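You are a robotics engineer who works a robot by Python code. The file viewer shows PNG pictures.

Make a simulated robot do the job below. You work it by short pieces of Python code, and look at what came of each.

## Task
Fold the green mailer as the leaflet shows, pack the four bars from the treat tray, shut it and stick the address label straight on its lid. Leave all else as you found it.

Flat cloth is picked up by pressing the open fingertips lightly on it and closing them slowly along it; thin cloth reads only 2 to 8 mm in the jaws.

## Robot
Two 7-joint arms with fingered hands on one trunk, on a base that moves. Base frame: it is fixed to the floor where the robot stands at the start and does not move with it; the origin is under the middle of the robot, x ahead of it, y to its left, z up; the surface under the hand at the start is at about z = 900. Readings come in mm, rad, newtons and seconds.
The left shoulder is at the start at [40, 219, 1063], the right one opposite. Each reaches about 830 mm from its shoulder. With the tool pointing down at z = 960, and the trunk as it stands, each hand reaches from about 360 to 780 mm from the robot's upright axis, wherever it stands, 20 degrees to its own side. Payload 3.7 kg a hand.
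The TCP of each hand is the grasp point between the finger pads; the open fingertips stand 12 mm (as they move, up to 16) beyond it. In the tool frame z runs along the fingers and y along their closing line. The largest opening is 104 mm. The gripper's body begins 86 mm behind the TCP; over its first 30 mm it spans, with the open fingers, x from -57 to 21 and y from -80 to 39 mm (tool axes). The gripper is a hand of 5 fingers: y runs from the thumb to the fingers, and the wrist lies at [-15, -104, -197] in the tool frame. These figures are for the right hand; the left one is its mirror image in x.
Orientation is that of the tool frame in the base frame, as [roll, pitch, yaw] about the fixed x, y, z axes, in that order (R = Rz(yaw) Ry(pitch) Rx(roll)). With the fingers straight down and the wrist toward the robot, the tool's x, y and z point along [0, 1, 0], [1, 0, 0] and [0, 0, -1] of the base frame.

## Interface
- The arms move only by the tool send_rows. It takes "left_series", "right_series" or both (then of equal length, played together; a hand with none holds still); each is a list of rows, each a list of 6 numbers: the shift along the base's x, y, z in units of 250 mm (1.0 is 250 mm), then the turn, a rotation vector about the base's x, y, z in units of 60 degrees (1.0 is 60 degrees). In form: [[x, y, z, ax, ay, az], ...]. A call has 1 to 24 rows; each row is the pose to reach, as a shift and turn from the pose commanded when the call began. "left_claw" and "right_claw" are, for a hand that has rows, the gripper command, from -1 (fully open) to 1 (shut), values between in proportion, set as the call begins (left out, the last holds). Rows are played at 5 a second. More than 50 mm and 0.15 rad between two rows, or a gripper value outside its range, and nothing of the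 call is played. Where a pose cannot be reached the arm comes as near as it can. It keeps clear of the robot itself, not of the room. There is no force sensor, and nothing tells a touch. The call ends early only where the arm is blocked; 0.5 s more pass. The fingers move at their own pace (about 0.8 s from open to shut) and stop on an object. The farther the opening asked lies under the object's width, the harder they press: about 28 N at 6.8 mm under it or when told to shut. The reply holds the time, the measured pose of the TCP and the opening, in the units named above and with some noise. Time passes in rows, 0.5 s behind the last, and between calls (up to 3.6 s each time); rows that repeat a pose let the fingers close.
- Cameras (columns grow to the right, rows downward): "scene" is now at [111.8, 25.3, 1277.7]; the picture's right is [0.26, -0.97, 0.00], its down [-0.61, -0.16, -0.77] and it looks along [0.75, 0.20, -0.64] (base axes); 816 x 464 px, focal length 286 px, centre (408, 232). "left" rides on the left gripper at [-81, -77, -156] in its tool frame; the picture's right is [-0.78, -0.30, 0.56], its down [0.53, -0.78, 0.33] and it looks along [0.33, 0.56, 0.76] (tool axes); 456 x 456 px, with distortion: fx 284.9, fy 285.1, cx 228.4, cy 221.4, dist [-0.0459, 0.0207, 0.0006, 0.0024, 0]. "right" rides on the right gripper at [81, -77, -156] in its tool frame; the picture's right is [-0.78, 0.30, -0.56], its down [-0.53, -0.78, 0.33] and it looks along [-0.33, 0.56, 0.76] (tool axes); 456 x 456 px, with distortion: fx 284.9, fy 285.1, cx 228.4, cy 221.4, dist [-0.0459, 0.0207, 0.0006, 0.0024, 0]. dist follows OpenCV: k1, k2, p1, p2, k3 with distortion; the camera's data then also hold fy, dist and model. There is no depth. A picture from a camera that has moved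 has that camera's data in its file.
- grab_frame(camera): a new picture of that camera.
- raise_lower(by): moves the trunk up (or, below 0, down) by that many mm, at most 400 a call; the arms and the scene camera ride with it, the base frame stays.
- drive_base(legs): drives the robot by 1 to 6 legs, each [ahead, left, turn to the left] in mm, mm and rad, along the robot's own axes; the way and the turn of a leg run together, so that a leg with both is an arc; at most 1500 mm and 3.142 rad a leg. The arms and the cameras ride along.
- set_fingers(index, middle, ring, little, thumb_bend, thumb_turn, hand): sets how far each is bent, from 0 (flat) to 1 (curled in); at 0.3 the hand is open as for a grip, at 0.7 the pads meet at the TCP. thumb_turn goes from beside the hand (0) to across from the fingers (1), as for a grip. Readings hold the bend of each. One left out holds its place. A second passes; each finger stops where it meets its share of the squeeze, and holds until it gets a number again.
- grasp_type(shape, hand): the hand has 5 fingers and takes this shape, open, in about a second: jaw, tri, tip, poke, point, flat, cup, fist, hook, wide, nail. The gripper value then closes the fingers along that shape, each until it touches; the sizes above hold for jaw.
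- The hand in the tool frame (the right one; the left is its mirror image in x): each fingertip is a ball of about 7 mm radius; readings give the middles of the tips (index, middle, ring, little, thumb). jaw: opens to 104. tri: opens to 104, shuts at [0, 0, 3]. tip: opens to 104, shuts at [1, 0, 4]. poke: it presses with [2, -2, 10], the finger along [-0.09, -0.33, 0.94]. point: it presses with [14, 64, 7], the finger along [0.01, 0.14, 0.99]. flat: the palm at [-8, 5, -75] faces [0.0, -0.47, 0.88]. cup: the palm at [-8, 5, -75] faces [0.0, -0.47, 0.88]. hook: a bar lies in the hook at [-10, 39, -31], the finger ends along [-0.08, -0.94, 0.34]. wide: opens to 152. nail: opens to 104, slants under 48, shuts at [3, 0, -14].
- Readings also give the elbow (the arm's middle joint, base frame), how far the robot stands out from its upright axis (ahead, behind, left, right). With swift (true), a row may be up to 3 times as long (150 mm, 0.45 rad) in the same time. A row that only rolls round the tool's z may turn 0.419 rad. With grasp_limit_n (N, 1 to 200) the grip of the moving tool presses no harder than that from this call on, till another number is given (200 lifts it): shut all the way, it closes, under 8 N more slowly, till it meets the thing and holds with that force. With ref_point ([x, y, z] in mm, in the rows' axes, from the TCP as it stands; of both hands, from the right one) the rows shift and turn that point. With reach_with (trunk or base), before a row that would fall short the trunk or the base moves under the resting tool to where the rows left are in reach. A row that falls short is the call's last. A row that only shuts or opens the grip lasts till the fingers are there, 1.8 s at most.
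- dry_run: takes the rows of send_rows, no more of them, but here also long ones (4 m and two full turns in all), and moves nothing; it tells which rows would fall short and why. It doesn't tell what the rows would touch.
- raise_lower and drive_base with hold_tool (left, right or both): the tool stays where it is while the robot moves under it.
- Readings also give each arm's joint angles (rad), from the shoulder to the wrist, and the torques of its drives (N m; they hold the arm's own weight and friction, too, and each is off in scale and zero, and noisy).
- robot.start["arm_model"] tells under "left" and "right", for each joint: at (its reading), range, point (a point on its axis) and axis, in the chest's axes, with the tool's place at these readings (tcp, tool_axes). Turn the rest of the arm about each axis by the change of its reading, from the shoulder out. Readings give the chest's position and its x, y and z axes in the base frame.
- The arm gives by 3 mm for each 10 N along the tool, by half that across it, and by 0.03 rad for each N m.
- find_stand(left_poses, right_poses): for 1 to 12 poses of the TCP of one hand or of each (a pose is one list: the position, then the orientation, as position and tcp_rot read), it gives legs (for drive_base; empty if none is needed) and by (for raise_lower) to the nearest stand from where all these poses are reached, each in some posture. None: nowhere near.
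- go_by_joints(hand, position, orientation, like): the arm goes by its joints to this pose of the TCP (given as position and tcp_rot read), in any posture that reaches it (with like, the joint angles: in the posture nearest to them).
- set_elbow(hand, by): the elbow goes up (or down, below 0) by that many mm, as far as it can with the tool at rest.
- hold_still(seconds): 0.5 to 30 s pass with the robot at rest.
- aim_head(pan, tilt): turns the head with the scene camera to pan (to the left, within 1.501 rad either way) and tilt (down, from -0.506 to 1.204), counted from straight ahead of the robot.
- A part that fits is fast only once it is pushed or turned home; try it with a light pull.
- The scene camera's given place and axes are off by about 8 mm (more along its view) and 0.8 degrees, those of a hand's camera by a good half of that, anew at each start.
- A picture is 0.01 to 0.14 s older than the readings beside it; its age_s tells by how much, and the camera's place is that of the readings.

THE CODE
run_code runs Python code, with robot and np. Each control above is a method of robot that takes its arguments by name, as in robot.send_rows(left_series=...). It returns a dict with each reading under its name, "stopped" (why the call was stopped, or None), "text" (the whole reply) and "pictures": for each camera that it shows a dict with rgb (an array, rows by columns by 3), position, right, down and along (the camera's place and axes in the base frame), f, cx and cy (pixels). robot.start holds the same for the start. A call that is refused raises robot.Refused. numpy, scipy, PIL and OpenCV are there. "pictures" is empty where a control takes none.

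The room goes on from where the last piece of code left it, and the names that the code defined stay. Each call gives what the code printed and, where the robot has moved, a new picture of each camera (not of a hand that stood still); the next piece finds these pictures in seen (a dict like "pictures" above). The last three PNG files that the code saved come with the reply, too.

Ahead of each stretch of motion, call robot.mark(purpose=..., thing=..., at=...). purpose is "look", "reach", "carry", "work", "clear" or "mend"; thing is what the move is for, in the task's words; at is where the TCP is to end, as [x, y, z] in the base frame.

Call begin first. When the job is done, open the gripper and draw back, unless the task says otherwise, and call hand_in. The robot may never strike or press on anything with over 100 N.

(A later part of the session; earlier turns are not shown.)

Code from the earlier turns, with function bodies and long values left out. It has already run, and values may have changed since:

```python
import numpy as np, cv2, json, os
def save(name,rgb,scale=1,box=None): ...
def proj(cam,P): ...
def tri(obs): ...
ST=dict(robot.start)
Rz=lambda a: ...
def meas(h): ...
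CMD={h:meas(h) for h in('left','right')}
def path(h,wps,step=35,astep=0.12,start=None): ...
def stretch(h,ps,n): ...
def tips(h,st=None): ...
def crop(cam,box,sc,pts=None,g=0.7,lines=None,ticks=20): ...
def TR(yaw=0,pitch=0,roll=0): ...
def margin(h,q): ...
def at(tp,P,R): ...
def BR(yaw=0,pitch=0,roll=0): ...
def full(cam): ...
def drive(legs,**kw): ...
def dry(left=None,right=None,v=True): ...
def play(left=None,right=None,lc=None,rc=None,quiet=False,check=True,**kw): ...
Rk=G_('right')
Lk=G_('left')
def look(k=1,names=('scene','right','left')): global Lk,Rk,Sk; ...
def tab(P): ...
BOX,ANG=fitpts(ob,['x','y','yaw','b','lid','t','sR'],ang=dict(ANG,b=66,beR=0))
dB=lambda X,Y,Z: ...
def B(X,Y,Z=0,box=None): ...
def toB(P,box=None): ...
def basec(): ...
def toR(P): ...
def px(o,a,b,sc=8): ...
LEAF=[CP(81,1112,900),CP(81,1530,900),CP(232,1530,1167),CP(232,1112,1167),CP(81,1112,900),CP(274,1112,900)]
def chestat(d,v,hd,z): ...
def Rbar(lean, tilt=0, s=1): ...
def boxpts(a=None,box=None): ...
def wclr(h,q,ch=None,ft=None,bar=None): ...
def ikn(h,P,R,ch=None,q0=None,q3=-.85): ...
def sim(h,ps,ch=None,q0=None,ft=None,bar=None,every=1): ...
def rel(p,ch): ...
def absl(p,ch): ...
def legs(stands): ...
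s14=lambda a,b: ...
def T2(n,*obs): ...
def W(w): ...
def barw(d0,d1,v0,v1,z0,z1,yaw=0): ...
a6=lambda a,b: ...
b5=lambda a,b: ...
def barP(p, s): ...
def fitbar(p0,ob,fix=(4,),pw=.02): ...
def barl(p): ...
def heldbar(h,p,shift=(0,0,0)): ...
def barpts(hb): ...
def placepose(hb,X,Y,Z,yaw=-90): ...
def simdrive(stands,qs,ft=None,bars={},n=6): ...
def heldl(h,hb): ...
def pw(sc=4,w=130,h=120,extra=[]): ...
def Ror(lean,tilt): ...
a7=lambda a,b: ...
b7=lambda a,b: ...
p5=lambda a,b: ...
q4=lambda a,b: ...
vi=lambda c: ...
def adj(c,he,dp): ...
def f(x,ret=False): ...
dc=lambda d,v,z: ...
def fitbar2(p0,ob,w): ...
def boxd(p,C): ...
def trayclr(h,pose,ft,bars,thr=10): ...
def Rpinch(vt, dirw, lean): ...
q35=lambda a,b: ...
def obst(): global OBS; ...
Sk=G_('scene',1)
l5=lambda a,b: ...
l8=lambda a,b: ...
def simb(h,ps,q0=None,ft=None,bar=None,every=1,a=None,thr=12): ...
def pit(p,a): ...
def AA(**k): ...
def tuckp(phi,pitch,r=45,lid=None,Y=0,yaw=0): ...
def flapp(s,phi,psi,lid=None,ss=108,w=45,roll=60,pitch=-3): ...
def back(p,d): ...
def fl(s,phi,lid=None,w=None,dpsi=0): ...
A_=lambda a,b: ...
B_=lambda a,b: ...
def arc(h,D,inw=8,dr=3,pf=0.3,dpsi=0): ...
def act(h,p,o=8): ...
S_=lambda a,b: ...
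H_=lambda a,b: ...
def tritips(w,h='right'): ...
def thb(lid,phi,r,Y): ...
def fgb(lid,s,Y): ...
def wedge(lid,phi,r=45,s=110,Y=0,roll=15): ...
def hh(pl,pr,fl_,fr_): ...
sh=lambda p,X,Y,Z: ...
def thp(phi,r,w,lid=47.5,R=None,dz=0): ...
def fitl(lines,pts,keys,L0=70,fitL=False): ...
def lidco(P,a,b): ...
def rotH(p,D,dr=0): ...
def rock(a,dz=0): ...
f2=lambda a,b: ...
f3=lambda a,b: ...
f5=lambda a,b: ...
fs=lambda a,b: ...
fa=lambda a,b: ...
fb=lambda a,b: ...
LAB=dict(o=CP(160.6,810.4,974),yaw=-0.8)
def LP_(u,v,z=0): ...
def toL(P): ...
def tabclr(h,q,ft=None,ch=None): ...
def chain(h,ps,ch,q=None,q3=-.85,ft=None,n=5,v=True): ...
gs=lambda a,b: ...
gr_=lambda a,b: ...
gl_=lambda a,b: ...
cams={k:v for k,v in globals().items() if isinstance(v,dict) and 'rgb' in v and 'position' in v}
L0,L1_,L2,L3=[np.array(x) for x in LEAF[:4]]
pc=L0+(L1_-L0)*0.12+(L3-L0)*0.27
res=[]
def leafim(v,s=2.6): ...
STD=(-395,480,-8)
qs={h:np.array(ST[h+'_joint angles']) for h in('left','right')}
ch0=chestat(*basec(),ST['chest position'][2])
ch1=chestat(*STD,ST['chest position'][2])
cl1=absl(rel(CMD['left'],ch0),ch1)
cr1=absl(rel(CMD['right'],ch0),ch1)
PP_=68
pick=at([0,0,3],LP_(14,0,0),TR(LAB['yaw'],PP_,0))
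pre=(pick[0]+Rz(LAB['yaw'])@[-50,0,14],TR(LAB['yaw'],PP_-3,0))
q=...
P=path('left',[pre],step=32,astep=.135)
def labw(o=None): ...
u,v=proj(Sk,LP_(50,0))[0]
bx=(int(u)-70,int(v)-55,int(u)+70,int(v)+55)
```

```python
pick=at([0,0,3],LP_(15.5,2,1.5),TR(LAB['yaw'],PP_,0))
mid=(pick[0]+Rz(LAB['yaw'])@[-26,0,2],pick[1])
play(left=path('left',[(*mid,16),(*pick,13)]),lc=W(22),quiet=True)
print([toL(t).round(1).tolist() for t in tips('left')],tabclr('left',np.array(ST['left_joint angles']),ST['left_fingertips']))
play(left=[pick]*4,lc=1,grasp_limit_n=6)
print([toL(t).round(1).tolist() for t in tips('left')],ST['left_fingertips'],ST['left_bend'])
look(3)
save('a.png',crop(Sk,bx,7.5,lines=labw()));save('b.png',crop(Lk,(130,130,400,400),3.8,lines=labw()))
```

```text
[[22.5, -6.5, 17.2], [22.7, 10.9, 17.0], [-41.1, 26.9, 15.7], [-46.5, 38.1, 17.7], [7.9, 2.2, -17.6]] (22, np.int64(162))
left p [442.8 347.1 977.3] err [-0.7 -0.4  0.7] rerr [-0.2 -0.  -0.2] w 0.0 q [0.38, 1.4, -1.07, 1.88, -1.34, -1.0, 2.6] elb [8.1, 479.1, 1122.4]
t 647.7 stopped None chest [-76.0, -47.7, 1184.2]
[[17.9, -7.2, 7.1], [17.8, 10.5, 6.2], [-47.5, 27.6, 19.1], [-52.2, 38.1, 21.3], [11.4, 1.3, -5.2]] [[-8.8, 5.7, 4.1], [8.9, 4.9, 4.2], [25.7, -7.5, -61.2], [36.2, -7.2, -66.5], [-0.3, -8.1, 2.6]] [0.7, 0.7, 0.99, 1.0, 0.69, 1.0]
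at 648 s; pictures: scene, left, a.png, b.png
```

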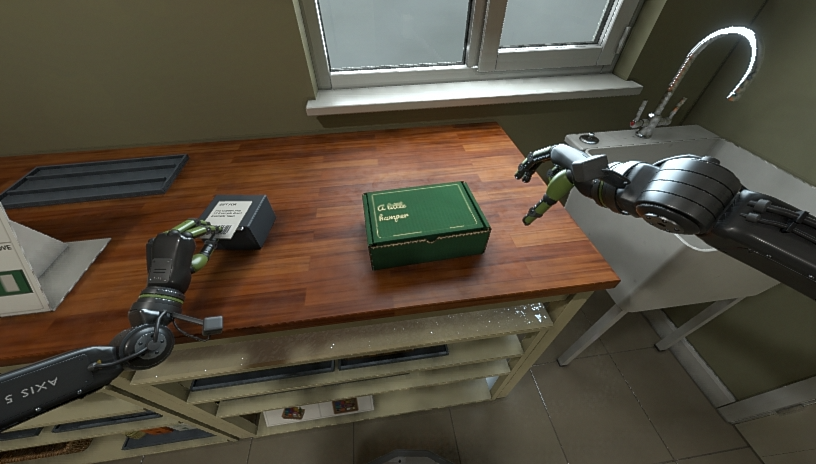

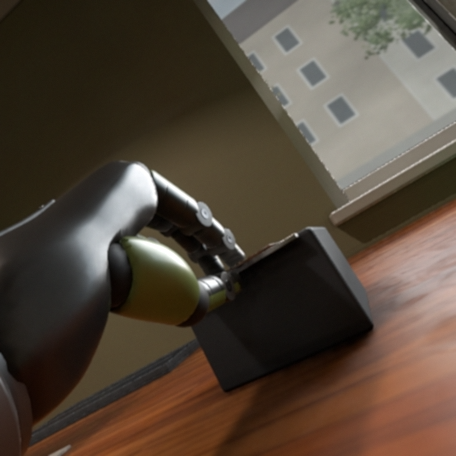

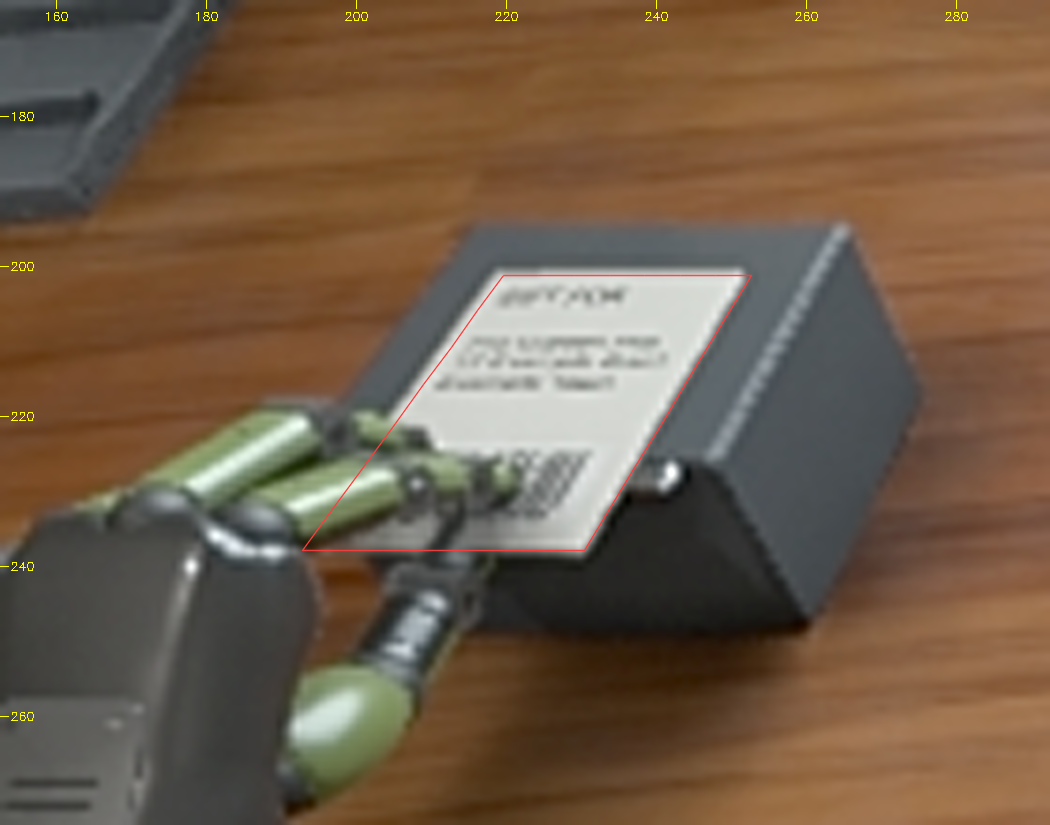

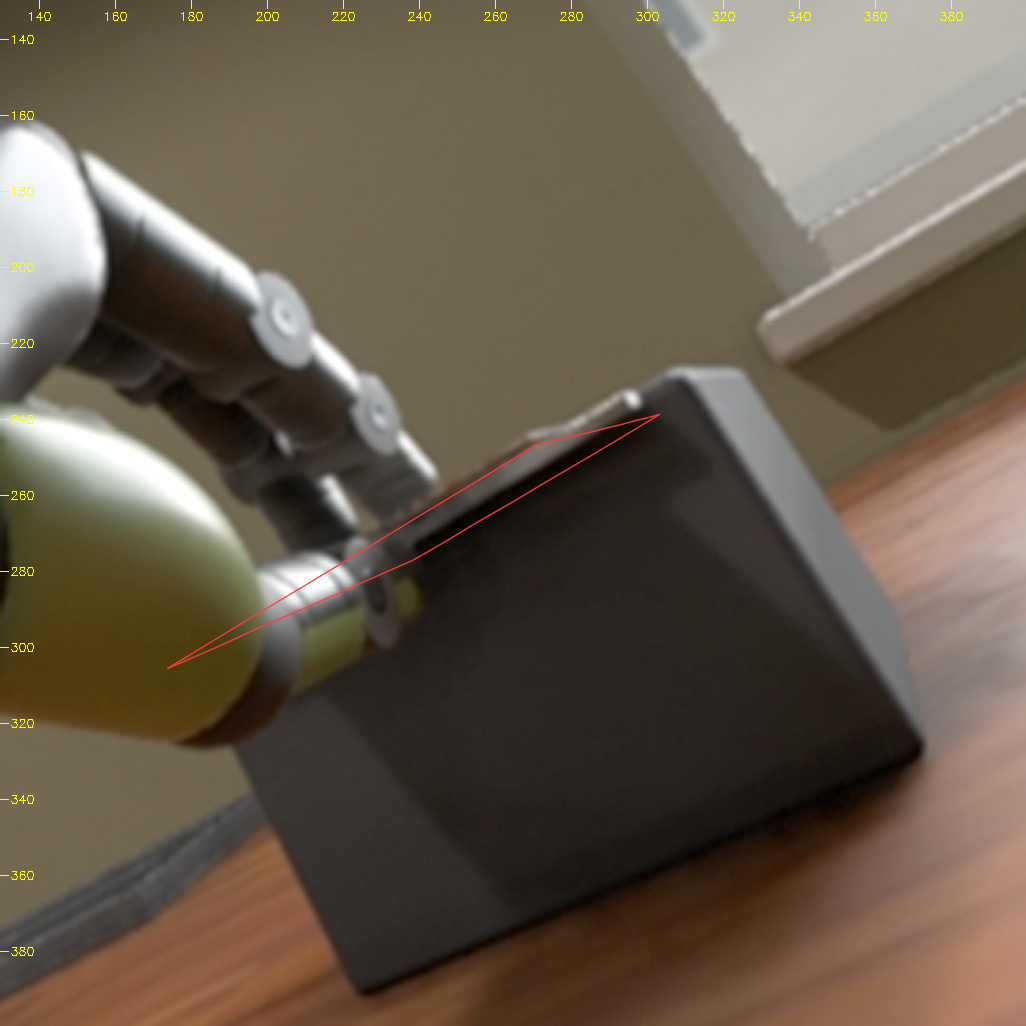

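```python
up1=at([0,0,3],LP_(13,2,30),TR(LAB['yaw'],74,0))
robot.mark(purpose='carry',thing="address label",at=B(-40,-18,100).tolist())
play(left=path('left',[(*up1,7)]))
print([toL(t).round(1).tolist() for t in tips('left')],ST['left_fingertips'],ST['left_bend'])
look(3)
save('a.png',crop(Sk,bx,7.5,lines=labw()));save('b.png',crop(Lk,(130,130,400,400),3.8,lines=labw()))
```

```text
left p [ 441.4  348.1 1005.1] err [0.5 0.6 0.3] rerr [-0.  -0.2 -0.2] w 0.0 q [0.38, 1.41, -1.05, 1.88, -1.4, -1.07, 2.62] elb [6.9, 481.5, 1121.7]
t 649.2 stopped None chest [-75.7, -47.4, 1184.2]
[[15.1, -5.5, 34.0], [16.0, 11.5, 34.7], [-53.5, 27.3, 45.1], [-59.6, 39.2, 44.7], [10.4, 2.4, 22.8]] [[-8.1, 4.0, 3.6], [8.9, 4.9, 4.2], [24.5, -4.0, -65.6], [36.4, -6.1, -71.3], [-0.2, -8.0, 2.1]] [0.71, 0.71, 1.0, 1.0, 0.69, 1.0]
at 649 s; pictures: scene, left, a.png, b.png
```

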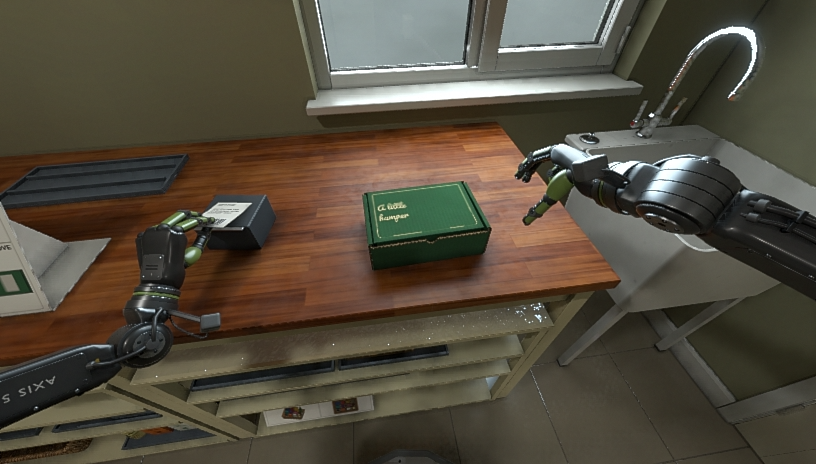

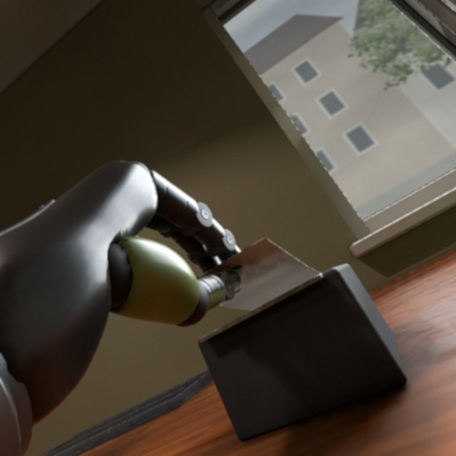

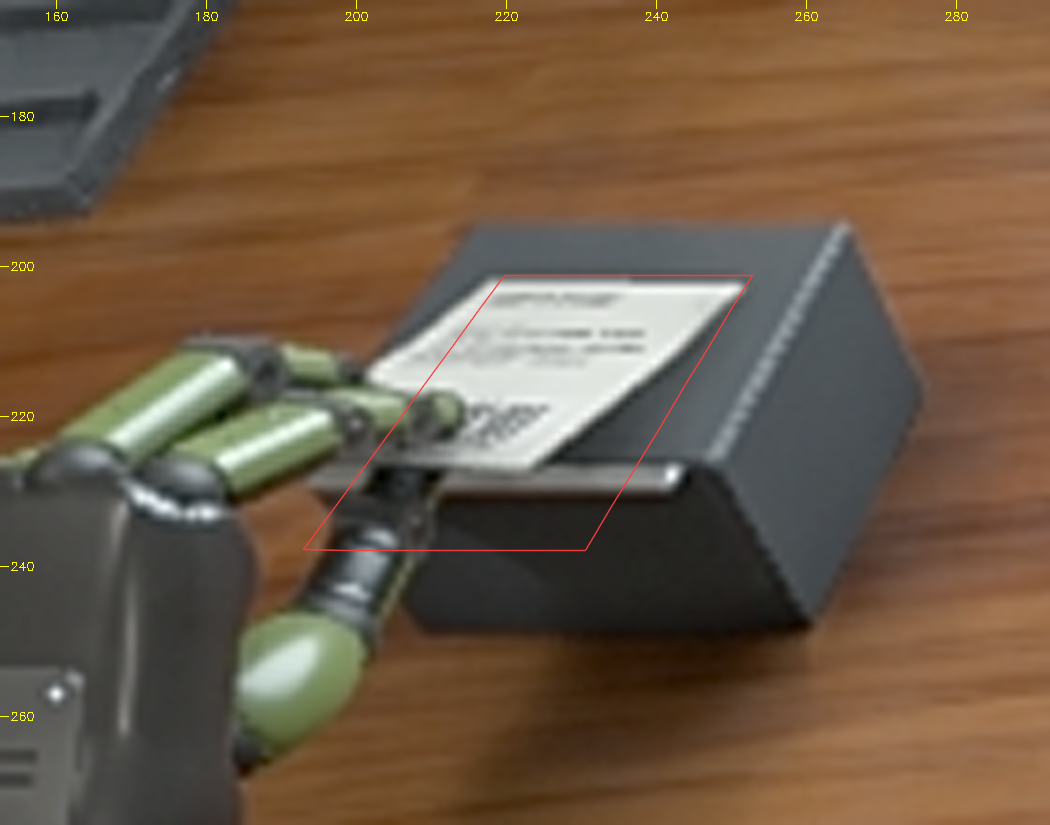

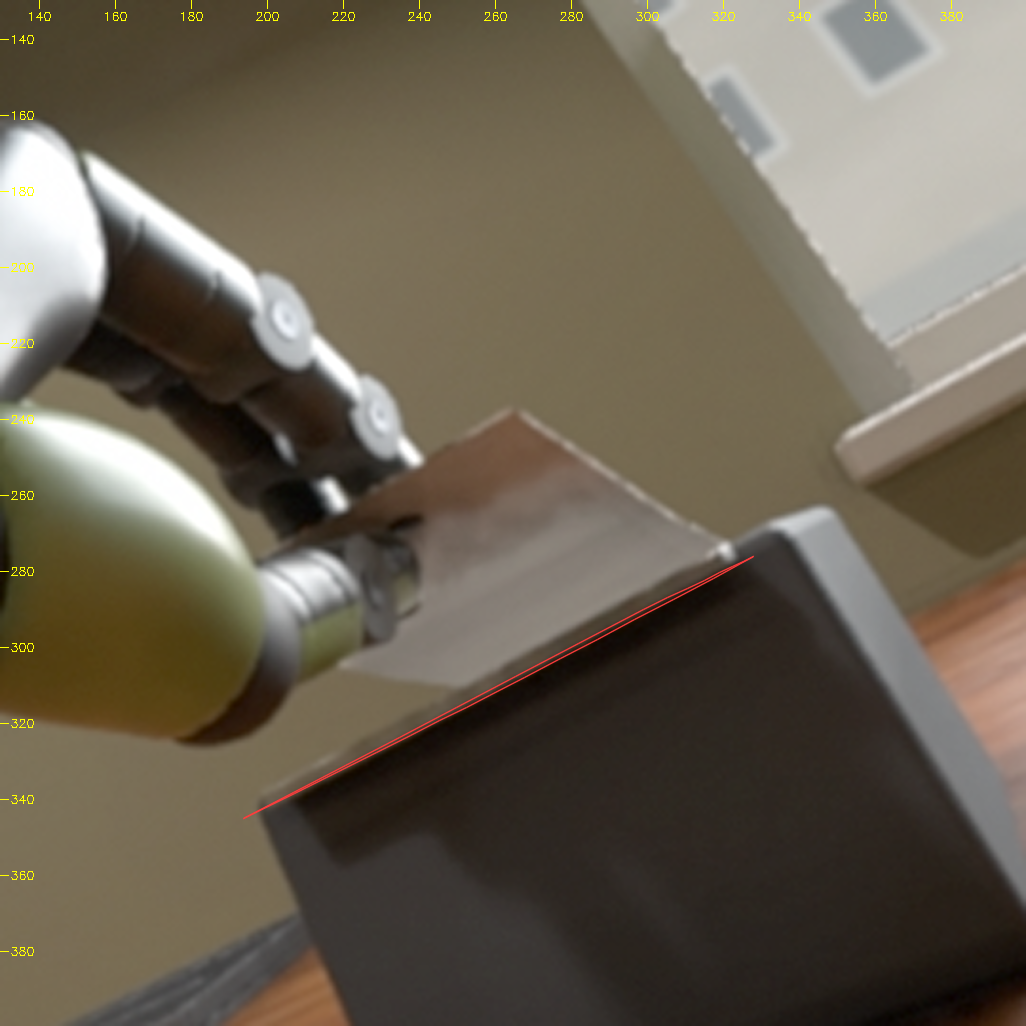

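```python
up2=at([0,0,3],LP_(8,-6,85),TR(LAB['yaw']+1,82,0))
play(left=path('left',[(*up2,12)]))
print([toL(t).round(1).tolist() for t in tips('left')],ST['left_fingertips'],ST['left_bend'])
look(3);bx=(140,140,290,260)
save('a.png',crop(Sk,bx,7,lines=labw()));save('b.png',crop(Lk,(130,130,400,400),3.8,lines=labw()))
```

```text
left p [ 433.9  338.8 1061. ] err [-1.8 -0.7  1.6] rerr [-0.1 -0.2  0. ] w 0.0 q [0.39, 1.43, -1.01, 1.96, -1.39, -1.17, 2.57] elb [6.1, 482.6, 1132.0]
t 650.7 stopped None chest [-75.7, -47.5, 1184.2]
[[7.5, -14.8, 90.5], [7.4, 2.4, 90.4], [-62.7, 16.5, 91.9], [-68.9, 28.3, 90.6], [4.2, -7.0, 78.8]] [[-8.1, 4.0, 3.6], [9.1, 4.0, 3.8], [24.5, -4.0, -65.6], [36.4, -6.1, -71.3], [-0.2, -8.0, 2.1]] [0.71, 0.71, 1.0, 1.0, 0.69, 1.0]
at 651 s; pictures: scene, left, a.png, b.png
```

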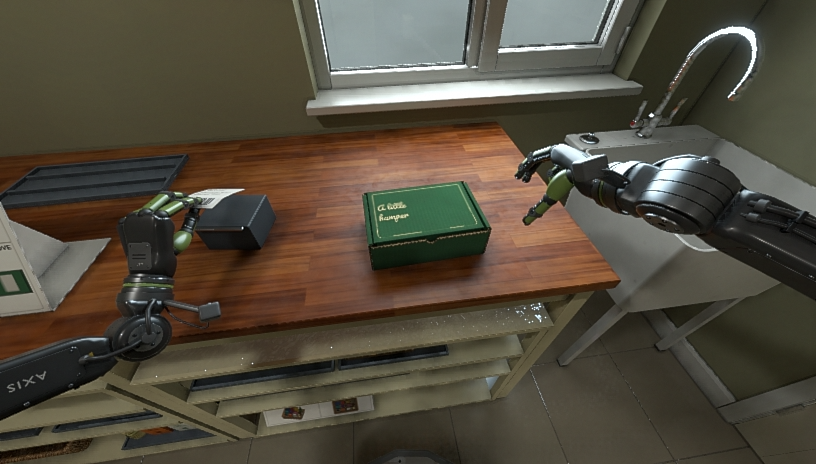

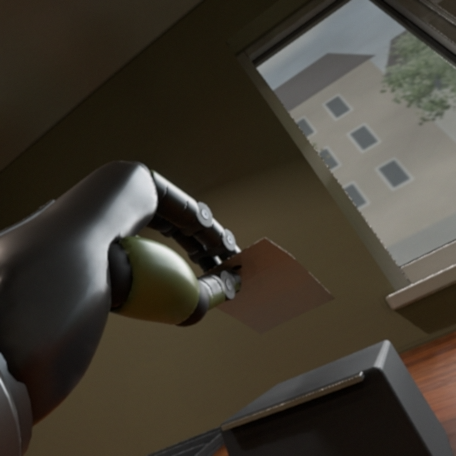

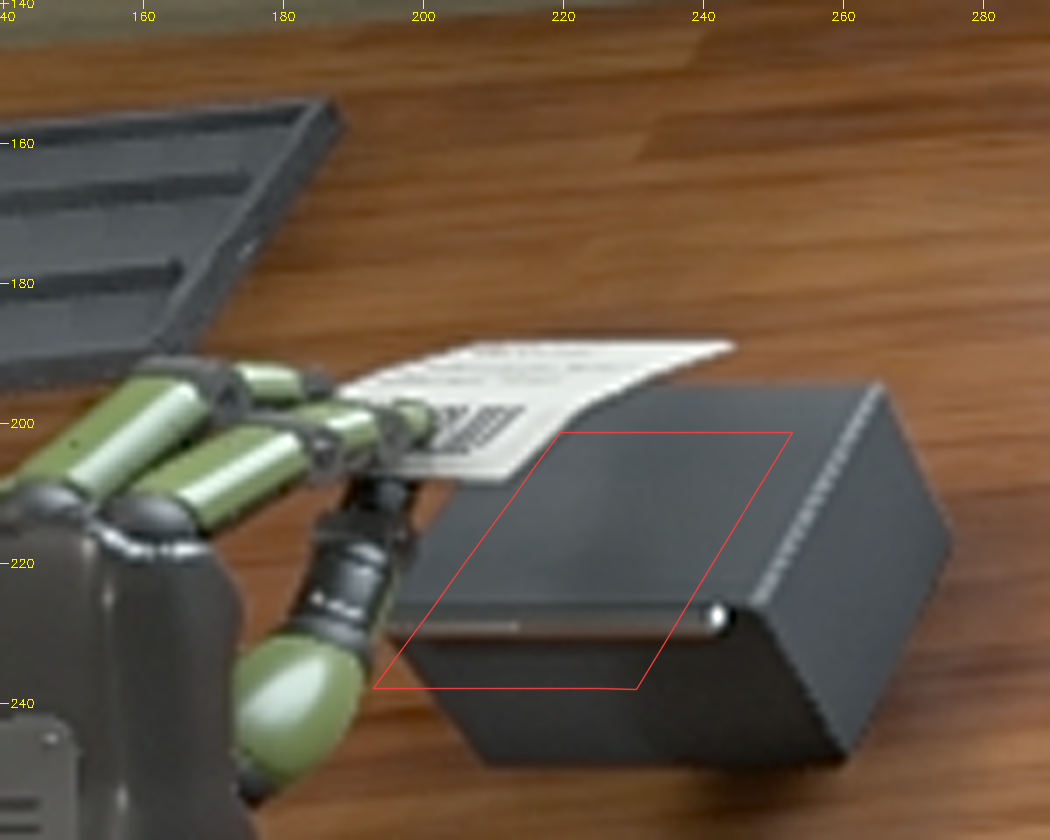

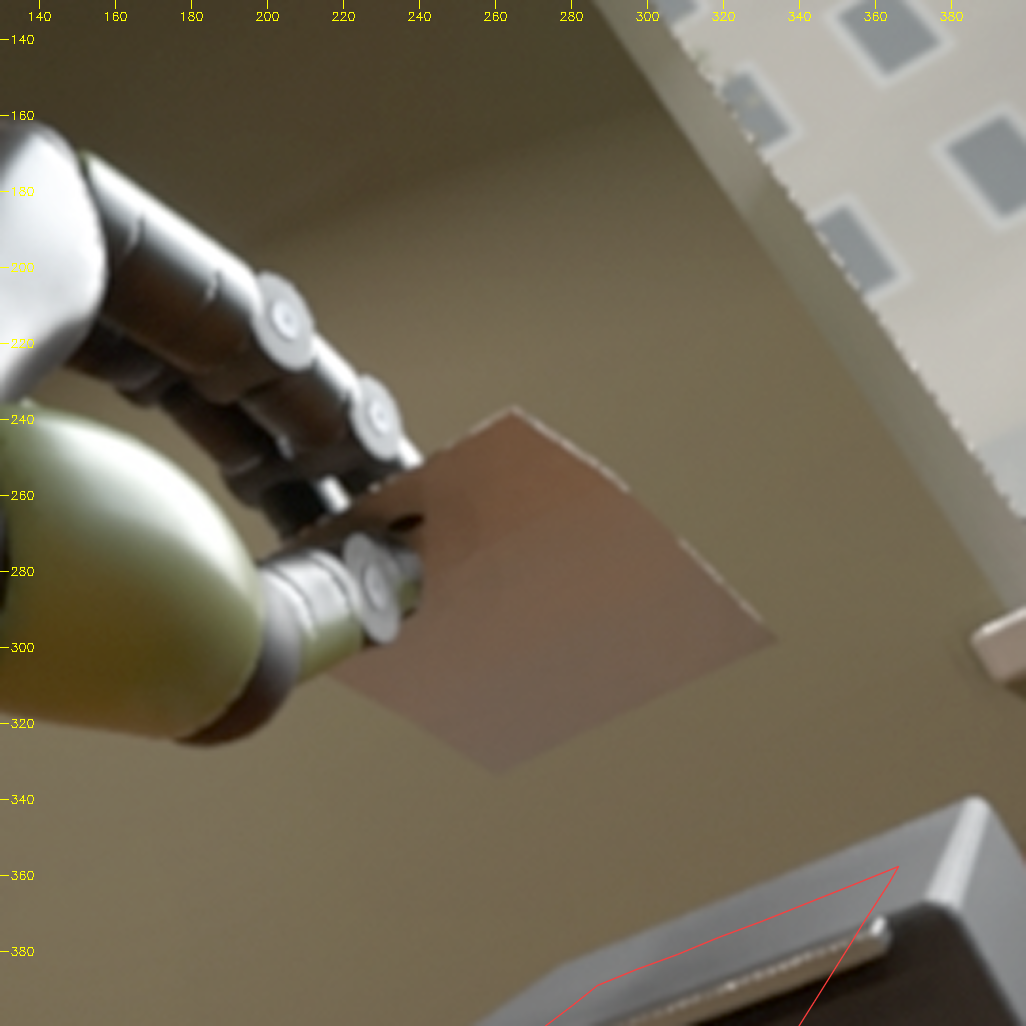

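```python
s_=lambda a,b:(Sk,*px((140,140),a,b,7));l_=lambda a,b:(Lk,*px((130,130),a,b,3.8))
p,R=meas('left');Q={}
for k,o in dict(NR=[s_(503,482),l_(513,406)],K=[s_(583,408),l_(615,475)],FR=[s_(738,345),l_(779,638)],FL=[s_(477,342),l_(498,776)]).items():
    X,e=tri(o);Q[k]=X;print(k,toL(X).round(1),'tool',(R.T@(X-p)).round(1),e)
print(np.linalg.norm(Q['FR']-Q['FL']),np.linalg.norm(Q['K']-Q['NR']),np.linalg.norm(Q['FR']-Q['K']))
```

```text
NR [ -9.2 -46.7  86.3] tool [-39.7  -2.5 -12.9] [1.1, 1.1]
K [ 28.4 -46.2  79.8] tool [-39.8  -3.9  25.2] [1.2, 1.2]
FR [ 97.5 -45.   48.7] tool [-39.8 -25.3  97.9] [2.4, 2.4]
FL [96.3 31.3 49.8] tool [ 36.5 -24.   97.9] [0.4, 0.4]
76.35159249223057 38.117279427606285 75.78095306579708
at 651 s; pictures: none, as the robot has not moved
```

```python
LBT={k:R.T@(v-p) for k,v in Q.items()};LBT['NL']=LBT['NR']+[76.3,0,0];LBT['KL']=LBT['K']+[76.3,0,0]
LX,LY=3,-20   # label centre on the lid (box frame, already centred on the lid in Y)
ztop=lambda X:81-(81.4-X)*np.tan(np.radians(1.8))
def lp(h,pitch,dx=0,dy=0,yaw=0): return at([-1.6,-2,3],B(LX+57-92+dx,LY+dy,ztop(-33)+h),BR(yaw,pitch,0))
hov=lp(37+20,82)
PL=path('left',[hov],step=34)
RY=80
def rp(X,dz=0,Y=LY,w=35,pitch=0,yaw=RY): return at([0,0,3],B(X,Y,ztop(X)+7.4+dz),BR(yaw,pitch,0))
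rh=rp(45,45,Y=-125,pitch=8,yaw=70)
PR=path('right',[rh],step=34)
ftl=np.array(ST['left_fingertips'])
ql=simb('left',PL,None,ftl,None,2);qr=simb('right',PR,None,tritips(35),None,2)
n=max(len(PL),len(PR));print([hh(a,b,ftl,tritips(35))[0] for a,b in zip(stretch('left',PL,n),stretch('right',PR,n))])
print('place');simb('left',[lp(37,82),lp(30,74),lp(24,66),lp(20,62),lp(18,58),lp(20,62,dx=-35)],ql,ftl,None,1,thr=15)
print('press');simb('right',[rp(41,20),rp(41),rp(3),rp(-35)],qr,tritips(35),None,1,thr=4)
print(hh(lp(20,62),rp(41),ftl,tritips(35)))
```

```text
[  6. 392. 156.] e0 m0.51(4) sw363 q5,6=-1.4,-1.1 elb [-385.  633.  201.] disp:62h | 
[ -1. 329. 153.] e0 m0.44(4) sw346 q5,6=-1.3,-1.1 elb [-369.  607.  148.] disp:66h | 
[ -7. 265. 150.] e0 m0.43(4) sw343 q5,6=-1.3,-1.1 elb [-355.  561.   92.]  | 
[-13. 202. 147.] e0 m0.47(4) sw354 q5,6=-1.4,-1.1 elb [-347.  500.   43.]  | 
[-19. 139. 144.] e0 m0.57(4) sw377 q5,6=-1.5,-1.0 elb [-349.  428.    8.]  | 
[-25.  76. 141.] e0 m0.57(2) sw410 q5,6=-1.6,-1.0 elb [-358.  355.   -9.]  | 
[-32.  13. 138.] e0 m0.35(2) sw452 q5,6=-1.7,-1.0 elb [-369.  286.   -8.]  | 
[-35. -18. 137.] e0 m0.24(2) sw475 q5,6=-1.8,-1.0 elb [-374.  252.   -2.]  | 
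[ -80. -161.  170.] e0 m0.45(4) sw348 q5,6=0.9,-0.9 elb [-487. -385.  213.]  | 
[ -57. -155.  164.] e0 m0.63(4) sw393 q5,6=1.2,-0.8 elb [-461. -374.  203.]  | 
[ -34. -148.  157.] e0 m0.85(4) sw441 q5,6=1.5,-0.9 elb [-426. -356.  199.]  | 
[ -12. -142.  151.] e0 m0.93(6) sw490 q5,6=1.6,-1.1 elb [-385. -331.  201.]  | 
[  11. -135.  145.] e0 m0.75(6) sw539 q5,6=1.7,-1.3 elb [-341. -295.  214.]  | 
[  34. -129.  138.] e0 m0.55(6) sw587 q5,6=1.7,-1.5 elb [-297. -242.  245.]  | 
[  45. -125.  135.] e0 m0.24(4) sw610 q5,6=1.6,-1.5 elb [-271. -189.  286.]  | 
[457, 430, 404, 376, 347, 319, 293, 267, 232, 199, 166, 136, 110, 89]
place
[-35. -18. 117.] e0 m0.24(2) sw485 q5,6=-1.9,-1.1 elb [-380.  253.   -4.]  | thenar/f:5 thumb/f:7 thenar/t:9 thenar/lid:9 thumb/t:11 thumb/lid:11
[-34. -18. 110.] e0 m0.22(2) sw470 q5,6=-1.7,-1.0 elb [-387.  248.   -5.]  | thenar/f:4 thumb/f:7 thenar/t:9 thenar/lid:9 thumb/t:11 thumb/lid:11
[-34. -18. 104.] e0 m0.20(2) sw456 q5,6=-1.5,-1.1 elb [-385.  244.   -3.]  | thenar/f:5 thumb/f:8 thenar/lid:11 thenar/t:11 thumb/lid:11 thumb/t:11
[-34. -18. 101.] e0 m0.20(2) sw451 q5,6=-1.4,-1.1 elb [-381.  243.   -1.]  | thenar/f:5 thumb/f:7 thumb/lid:7 thumb/t:10 thenar/t:10 thenar/lid:10
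[-33. -18.  99.] e0 m0.20(2) sw447 q5,6=-1.3,-1.1 elb [-375.  240.    2.]  | thumb/lid:6 thenar/f:6 thumb/f:9 thumb/t:11 thenar/t:12 thenar/lid:12
[-69. -18. 101.] e0 m0.18(2) sw435 q5,6=-1.5,-1.1 elb [-411.  241.  -10.]  | thumb/f:6 thumb/lid:8 thumb/t:9
press
[ 41. -20. 110.] e0 m0.18(4) sw611 q5,6=1.5,-1.5 elb [-255. -116.  288.]  | 
[ 41. -20.  90.] e0 m0.21(4) sw610 q5,6=1.5,-1.5 elb [-255. -120.  274.]  | middle/lid:-5 index/lid:-4 thumb/lid:-3
[  3. -20.  89.] e0 m0.46(6) sw572 q5,6=1.5,-1.5 elb [-278. -188.  214.]  | middle/lid:-5 index/lid:-4 thumb/lid:-3
[-35. -20.  88.] e0 m0.46(6) sw534 q5,6=1.5,-1.6 elb [-299. -221.  189.]  | middle/lid:-5 index/lid:-4 thumb/lid:-4
(52, 'index', 'thumb')
at 651 s; pictures: none, as the robot has not moved
```

```python
for RY in(45,55,65):
    print(RY);simb('right',[rp(38,25,yaw=RY),rp(38,yaw=RY),rp(3,yaw=RY),rp(-33,yaw=RY)],qr,tritips(25),None,1,thr=-10)
    print(hh(lp(20,62),rp(38,yaw=RY),ftl,tritips(25)))
q=None
for p_ in PL+[lp(37,82),lp(30,74),lp(20,62),lp(20,62,dx=-35)]:
    q,e=ikn('left',*p_,None,q);print(tabclr('left',q,ftl),end=' ')
dry(left=PL+[lp(37,82),lp(30,74),lp(20,62)],right=path('right',[rp(42,45,Y=-125,pitch=8,yaw=50),rp(38,25,yaw=55),rp(38,yaw=55)]))
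```

```text
45
[ 38. -20. 115.] e0 m0.62(2) sw547 q5,6=1.2,-1.4 elb [-283. -201.  211.]  | 
[ 38. -20.  90.] e0 m0.62(2) sw546 q5,6=1.2,-1.3 elb [-287. -200.  196.]  | 
[  3. -20.  89.] e0 m0.65(6) sw512 q5,6=1.2,-1.4 elb [-305. -225.  178.]  | 
[-33. -20.  88.] e0 m0.62(6) sw476 q5,6=1.2,-1.4 elb [-323. -247.  165.]  | 
(35, 'index', 'thumb')
55
[ 38. -20. 115.] e0 m0.59(2) sw563 q5,6=1.3,-1.4 elb [-278. -192.  222.]  | 
[ 38. -20.  90.] e0 m0.59(2) sw562 q5,6=1.3,-1.4 elb [-281. -191.  207.]  | 
[  3. -20.  89.] e0 m0.62(6) sw528 q5,6=1.3,-1.4 elb [-299. -220.  186.]  | 
[-33. -20.  88.] e0 m0.60(6) sw492 q5,6=1.3,-1.4 elb [-318. -243.  171.]  | 
(39, 'index', 'thumb')
65
[ 38. -20. 115.] e0 m0.54(2) sw581 q5,6=1.4,-1.4 elb [-270. -177.  236.]  | 
[ 38. -20.  90.] e0 m0.54(2) sw580 q5,6=1.4,-1.4 elb [-273. -177.  221.]  | 
[  3. -20.  89.] e0 m0.57(6) sw545 q5,6=1.4,-1.4 elb [-292. -210.  195.]  | 
[-33. -20.  88.] e0 m0.56(6) sw509 q5,6=1.4,-1.4 elb [-311. -236.  178.]  | 
(42, 'index', 'thumb')
(46, np.int64(23)) (46, np.int64(23)) (45, np.int64(23)) (45, np.int64(23)) (45, np.int64(23)) (44, np.int64(23)) (44, np.int64(23)) (44, np.int64(23)) (43, np.int64(23)) (43, np.int64(23)) (43, np.int64(165)) (43, np.int64(165)) (42, np.int64(164)) (42, np.int64(164)) (26, np.int64(162)) (46, np.int64(161)) (74, np.int64(159)) (86, np.int64(156)) every row is in reach
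at 651 s; pictures: scene
```

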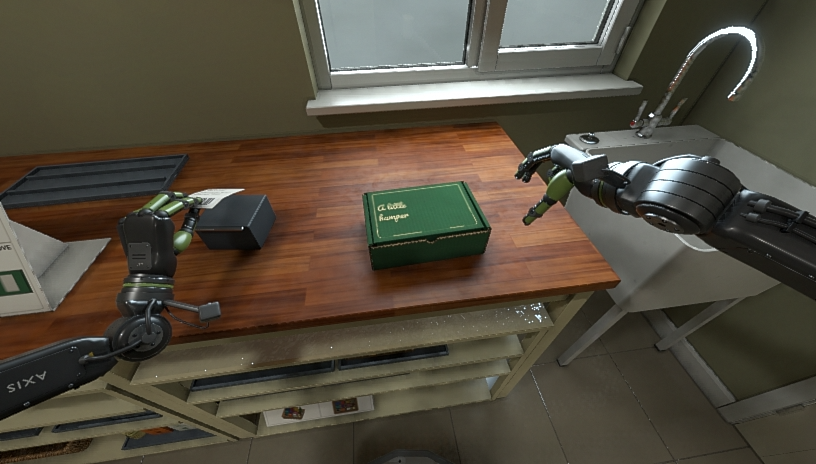

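```python
RY=60
rh=rp(38,45,Y=-125,pitch=6,yaw=55)
PL=path('left',[(hov[0]+dB(4,60,4),hov[1],36),(*hov,16)])
play(left=PL,right=path('right',[rh],step=30),rc=W(25))
def tgt(): return [np.array([B(LX+x,LY+y,ztop(LX+x)) for x,y in((-57,38),(-57,-38),(57,-38),(57,38),(-57,38))])]
def lidw(): return [np.array([B(x,y,ztop(x)) for x,y in((-73.6,112.5),(-73.6,-112.5),(81.4,-112.5),(81.4,112.5),(-73.6,112.5))]),np.array([B(x,y,ztop(x)) for x,y in((-61.5,103),(-61.5,-103),(72.5,-103),(72.5,103),(-61.5,103))])]
def inhand():
    p,R=meas('left');return [np.array([p+R@LBT[k] for k in('NL','NR','K','FR','FL','KL','NL')])]
look(3);bs=(350,150,510,280)
print(ST['right_fingertips'])
save('a.png',crop(Sk,bs,6.5,lines=tgt()+lidw()+inhand()));save('b.png',crop(Rk,full(Rk),2.3,lines=tgt()+lidw()+inhand()));save('c.png',crop(Lk,(130,150,456,456),3.2,lines=tgt()+lidw()+inhand()))
```

```text
left p [ 475.9 -103.3 1037.7] err [ 1.7 -0.8 -1.1] rerr [-0.1 -0.  -0. ] w 0.1 q [0.68, 0.01, -1.25, 1.5, -1.42, -1.42, 1.51] elb [173.8, 152.4, 941.0]
right p [ 566.6 -196.3 1034.9] err [ 1.5 -2.1 -2.1] rerr [ 0.1 -0.1 -0. ] w 23.8 q [1.47, 0.46, -1.16, 0.88, 1.79, -1.26, -0.82] elb [249.9, -394.7, 1165.0]
t 655.0 stopped None chest [-73.4, -49.9, 1185.0]
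[[8.9, 20.1, 4.2], [-9.1, 18.5, 3.9], [-24.8, -6.4, -55.7], [-36.1, -7.9, -62.2], [1.1, -19.9, 2.8]]
at 655 s; pictures: scene, right, left, a.png, b.png, c.png
```

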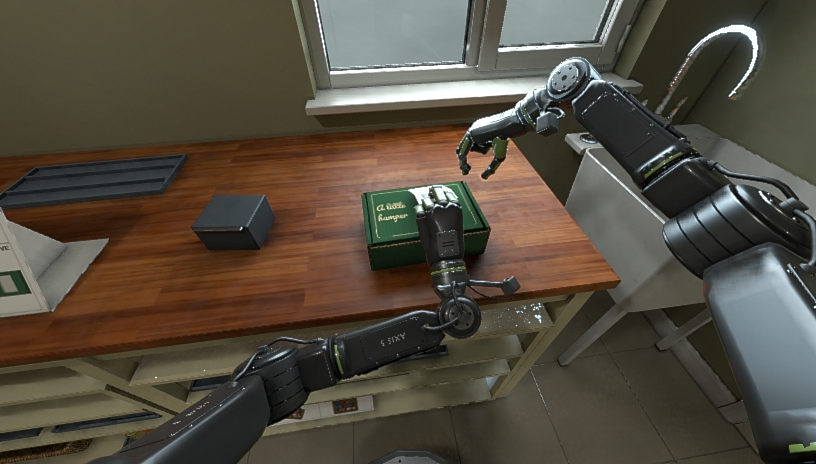

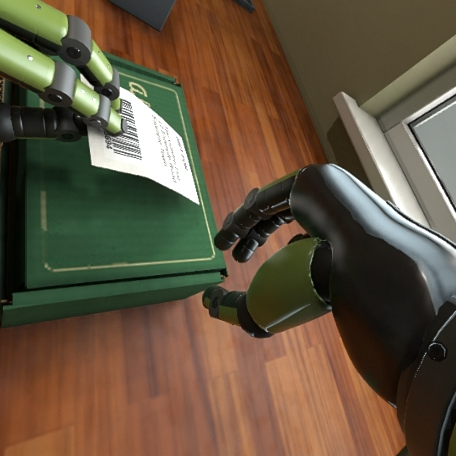

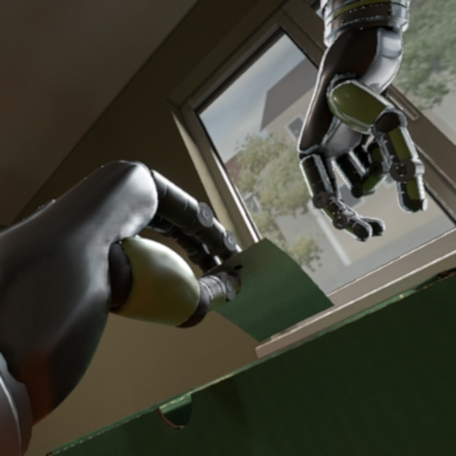

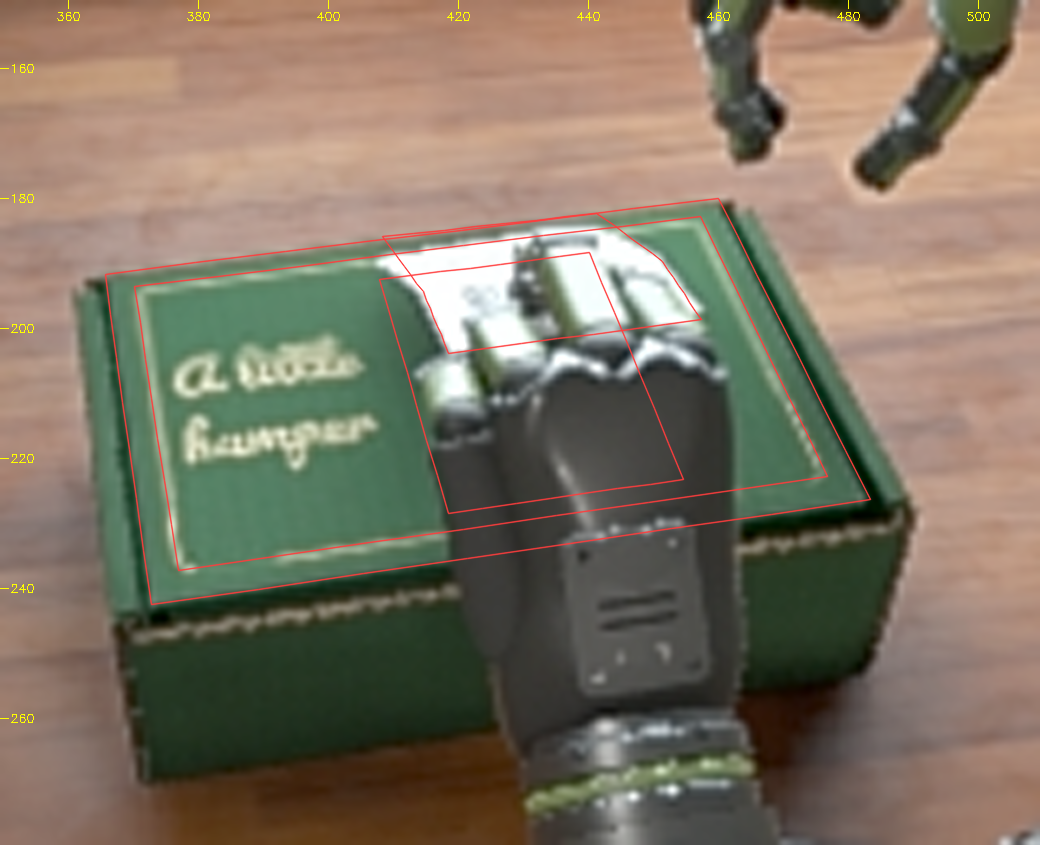

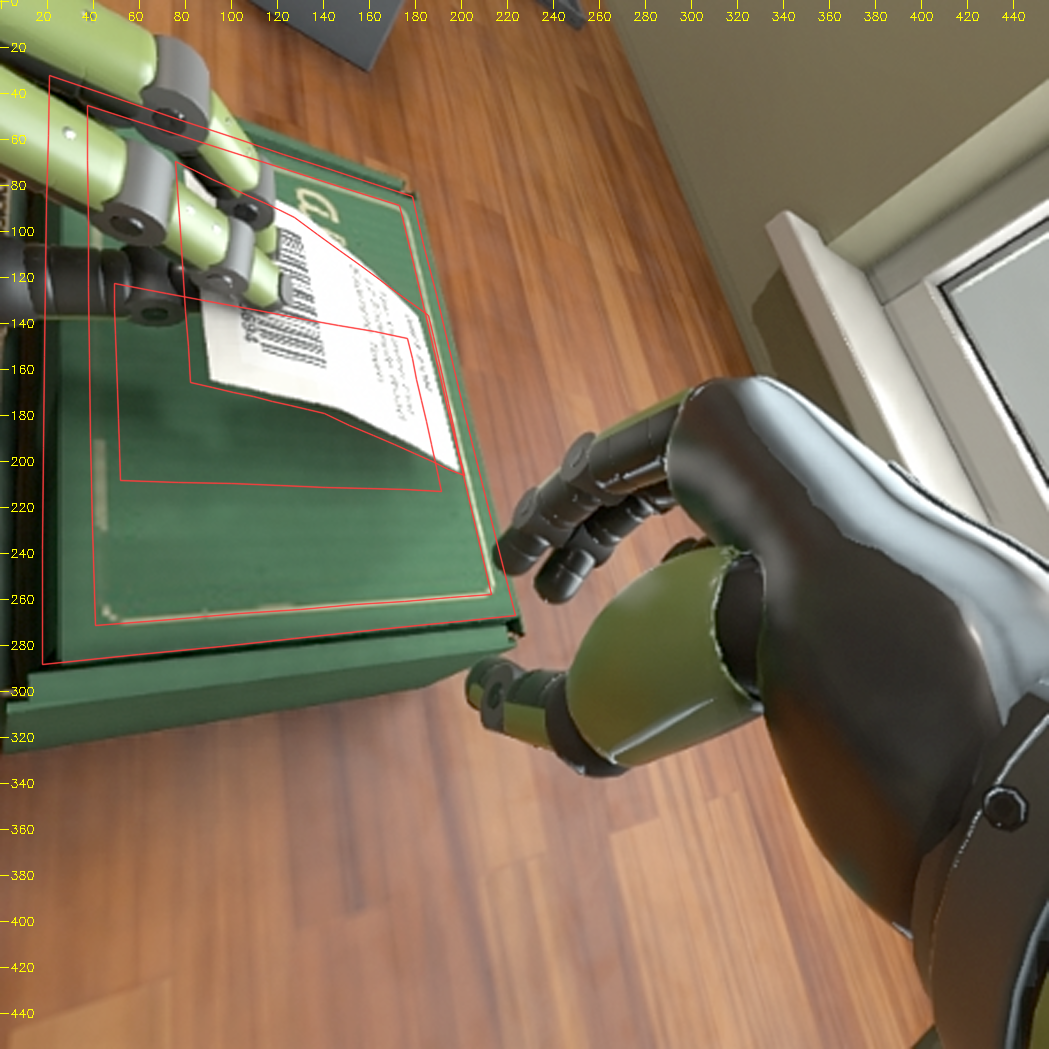

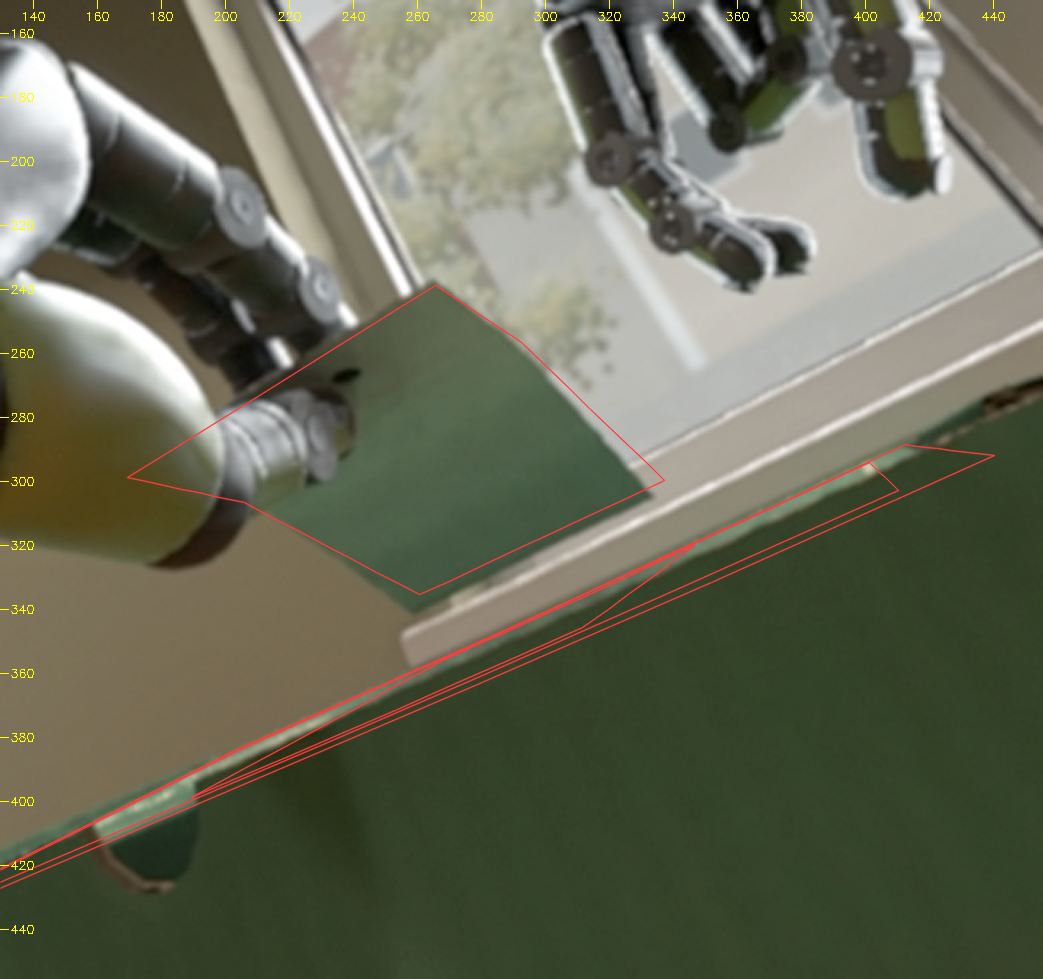

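```python
save('a.png',crop(Rk,(10,55,240,300),4.3,g=.8));save('b.png',crop(Sk,(355,170,495,275),7.5,g=1.0))
```

```text
at 655 s; pictures: a.png, b.png
```

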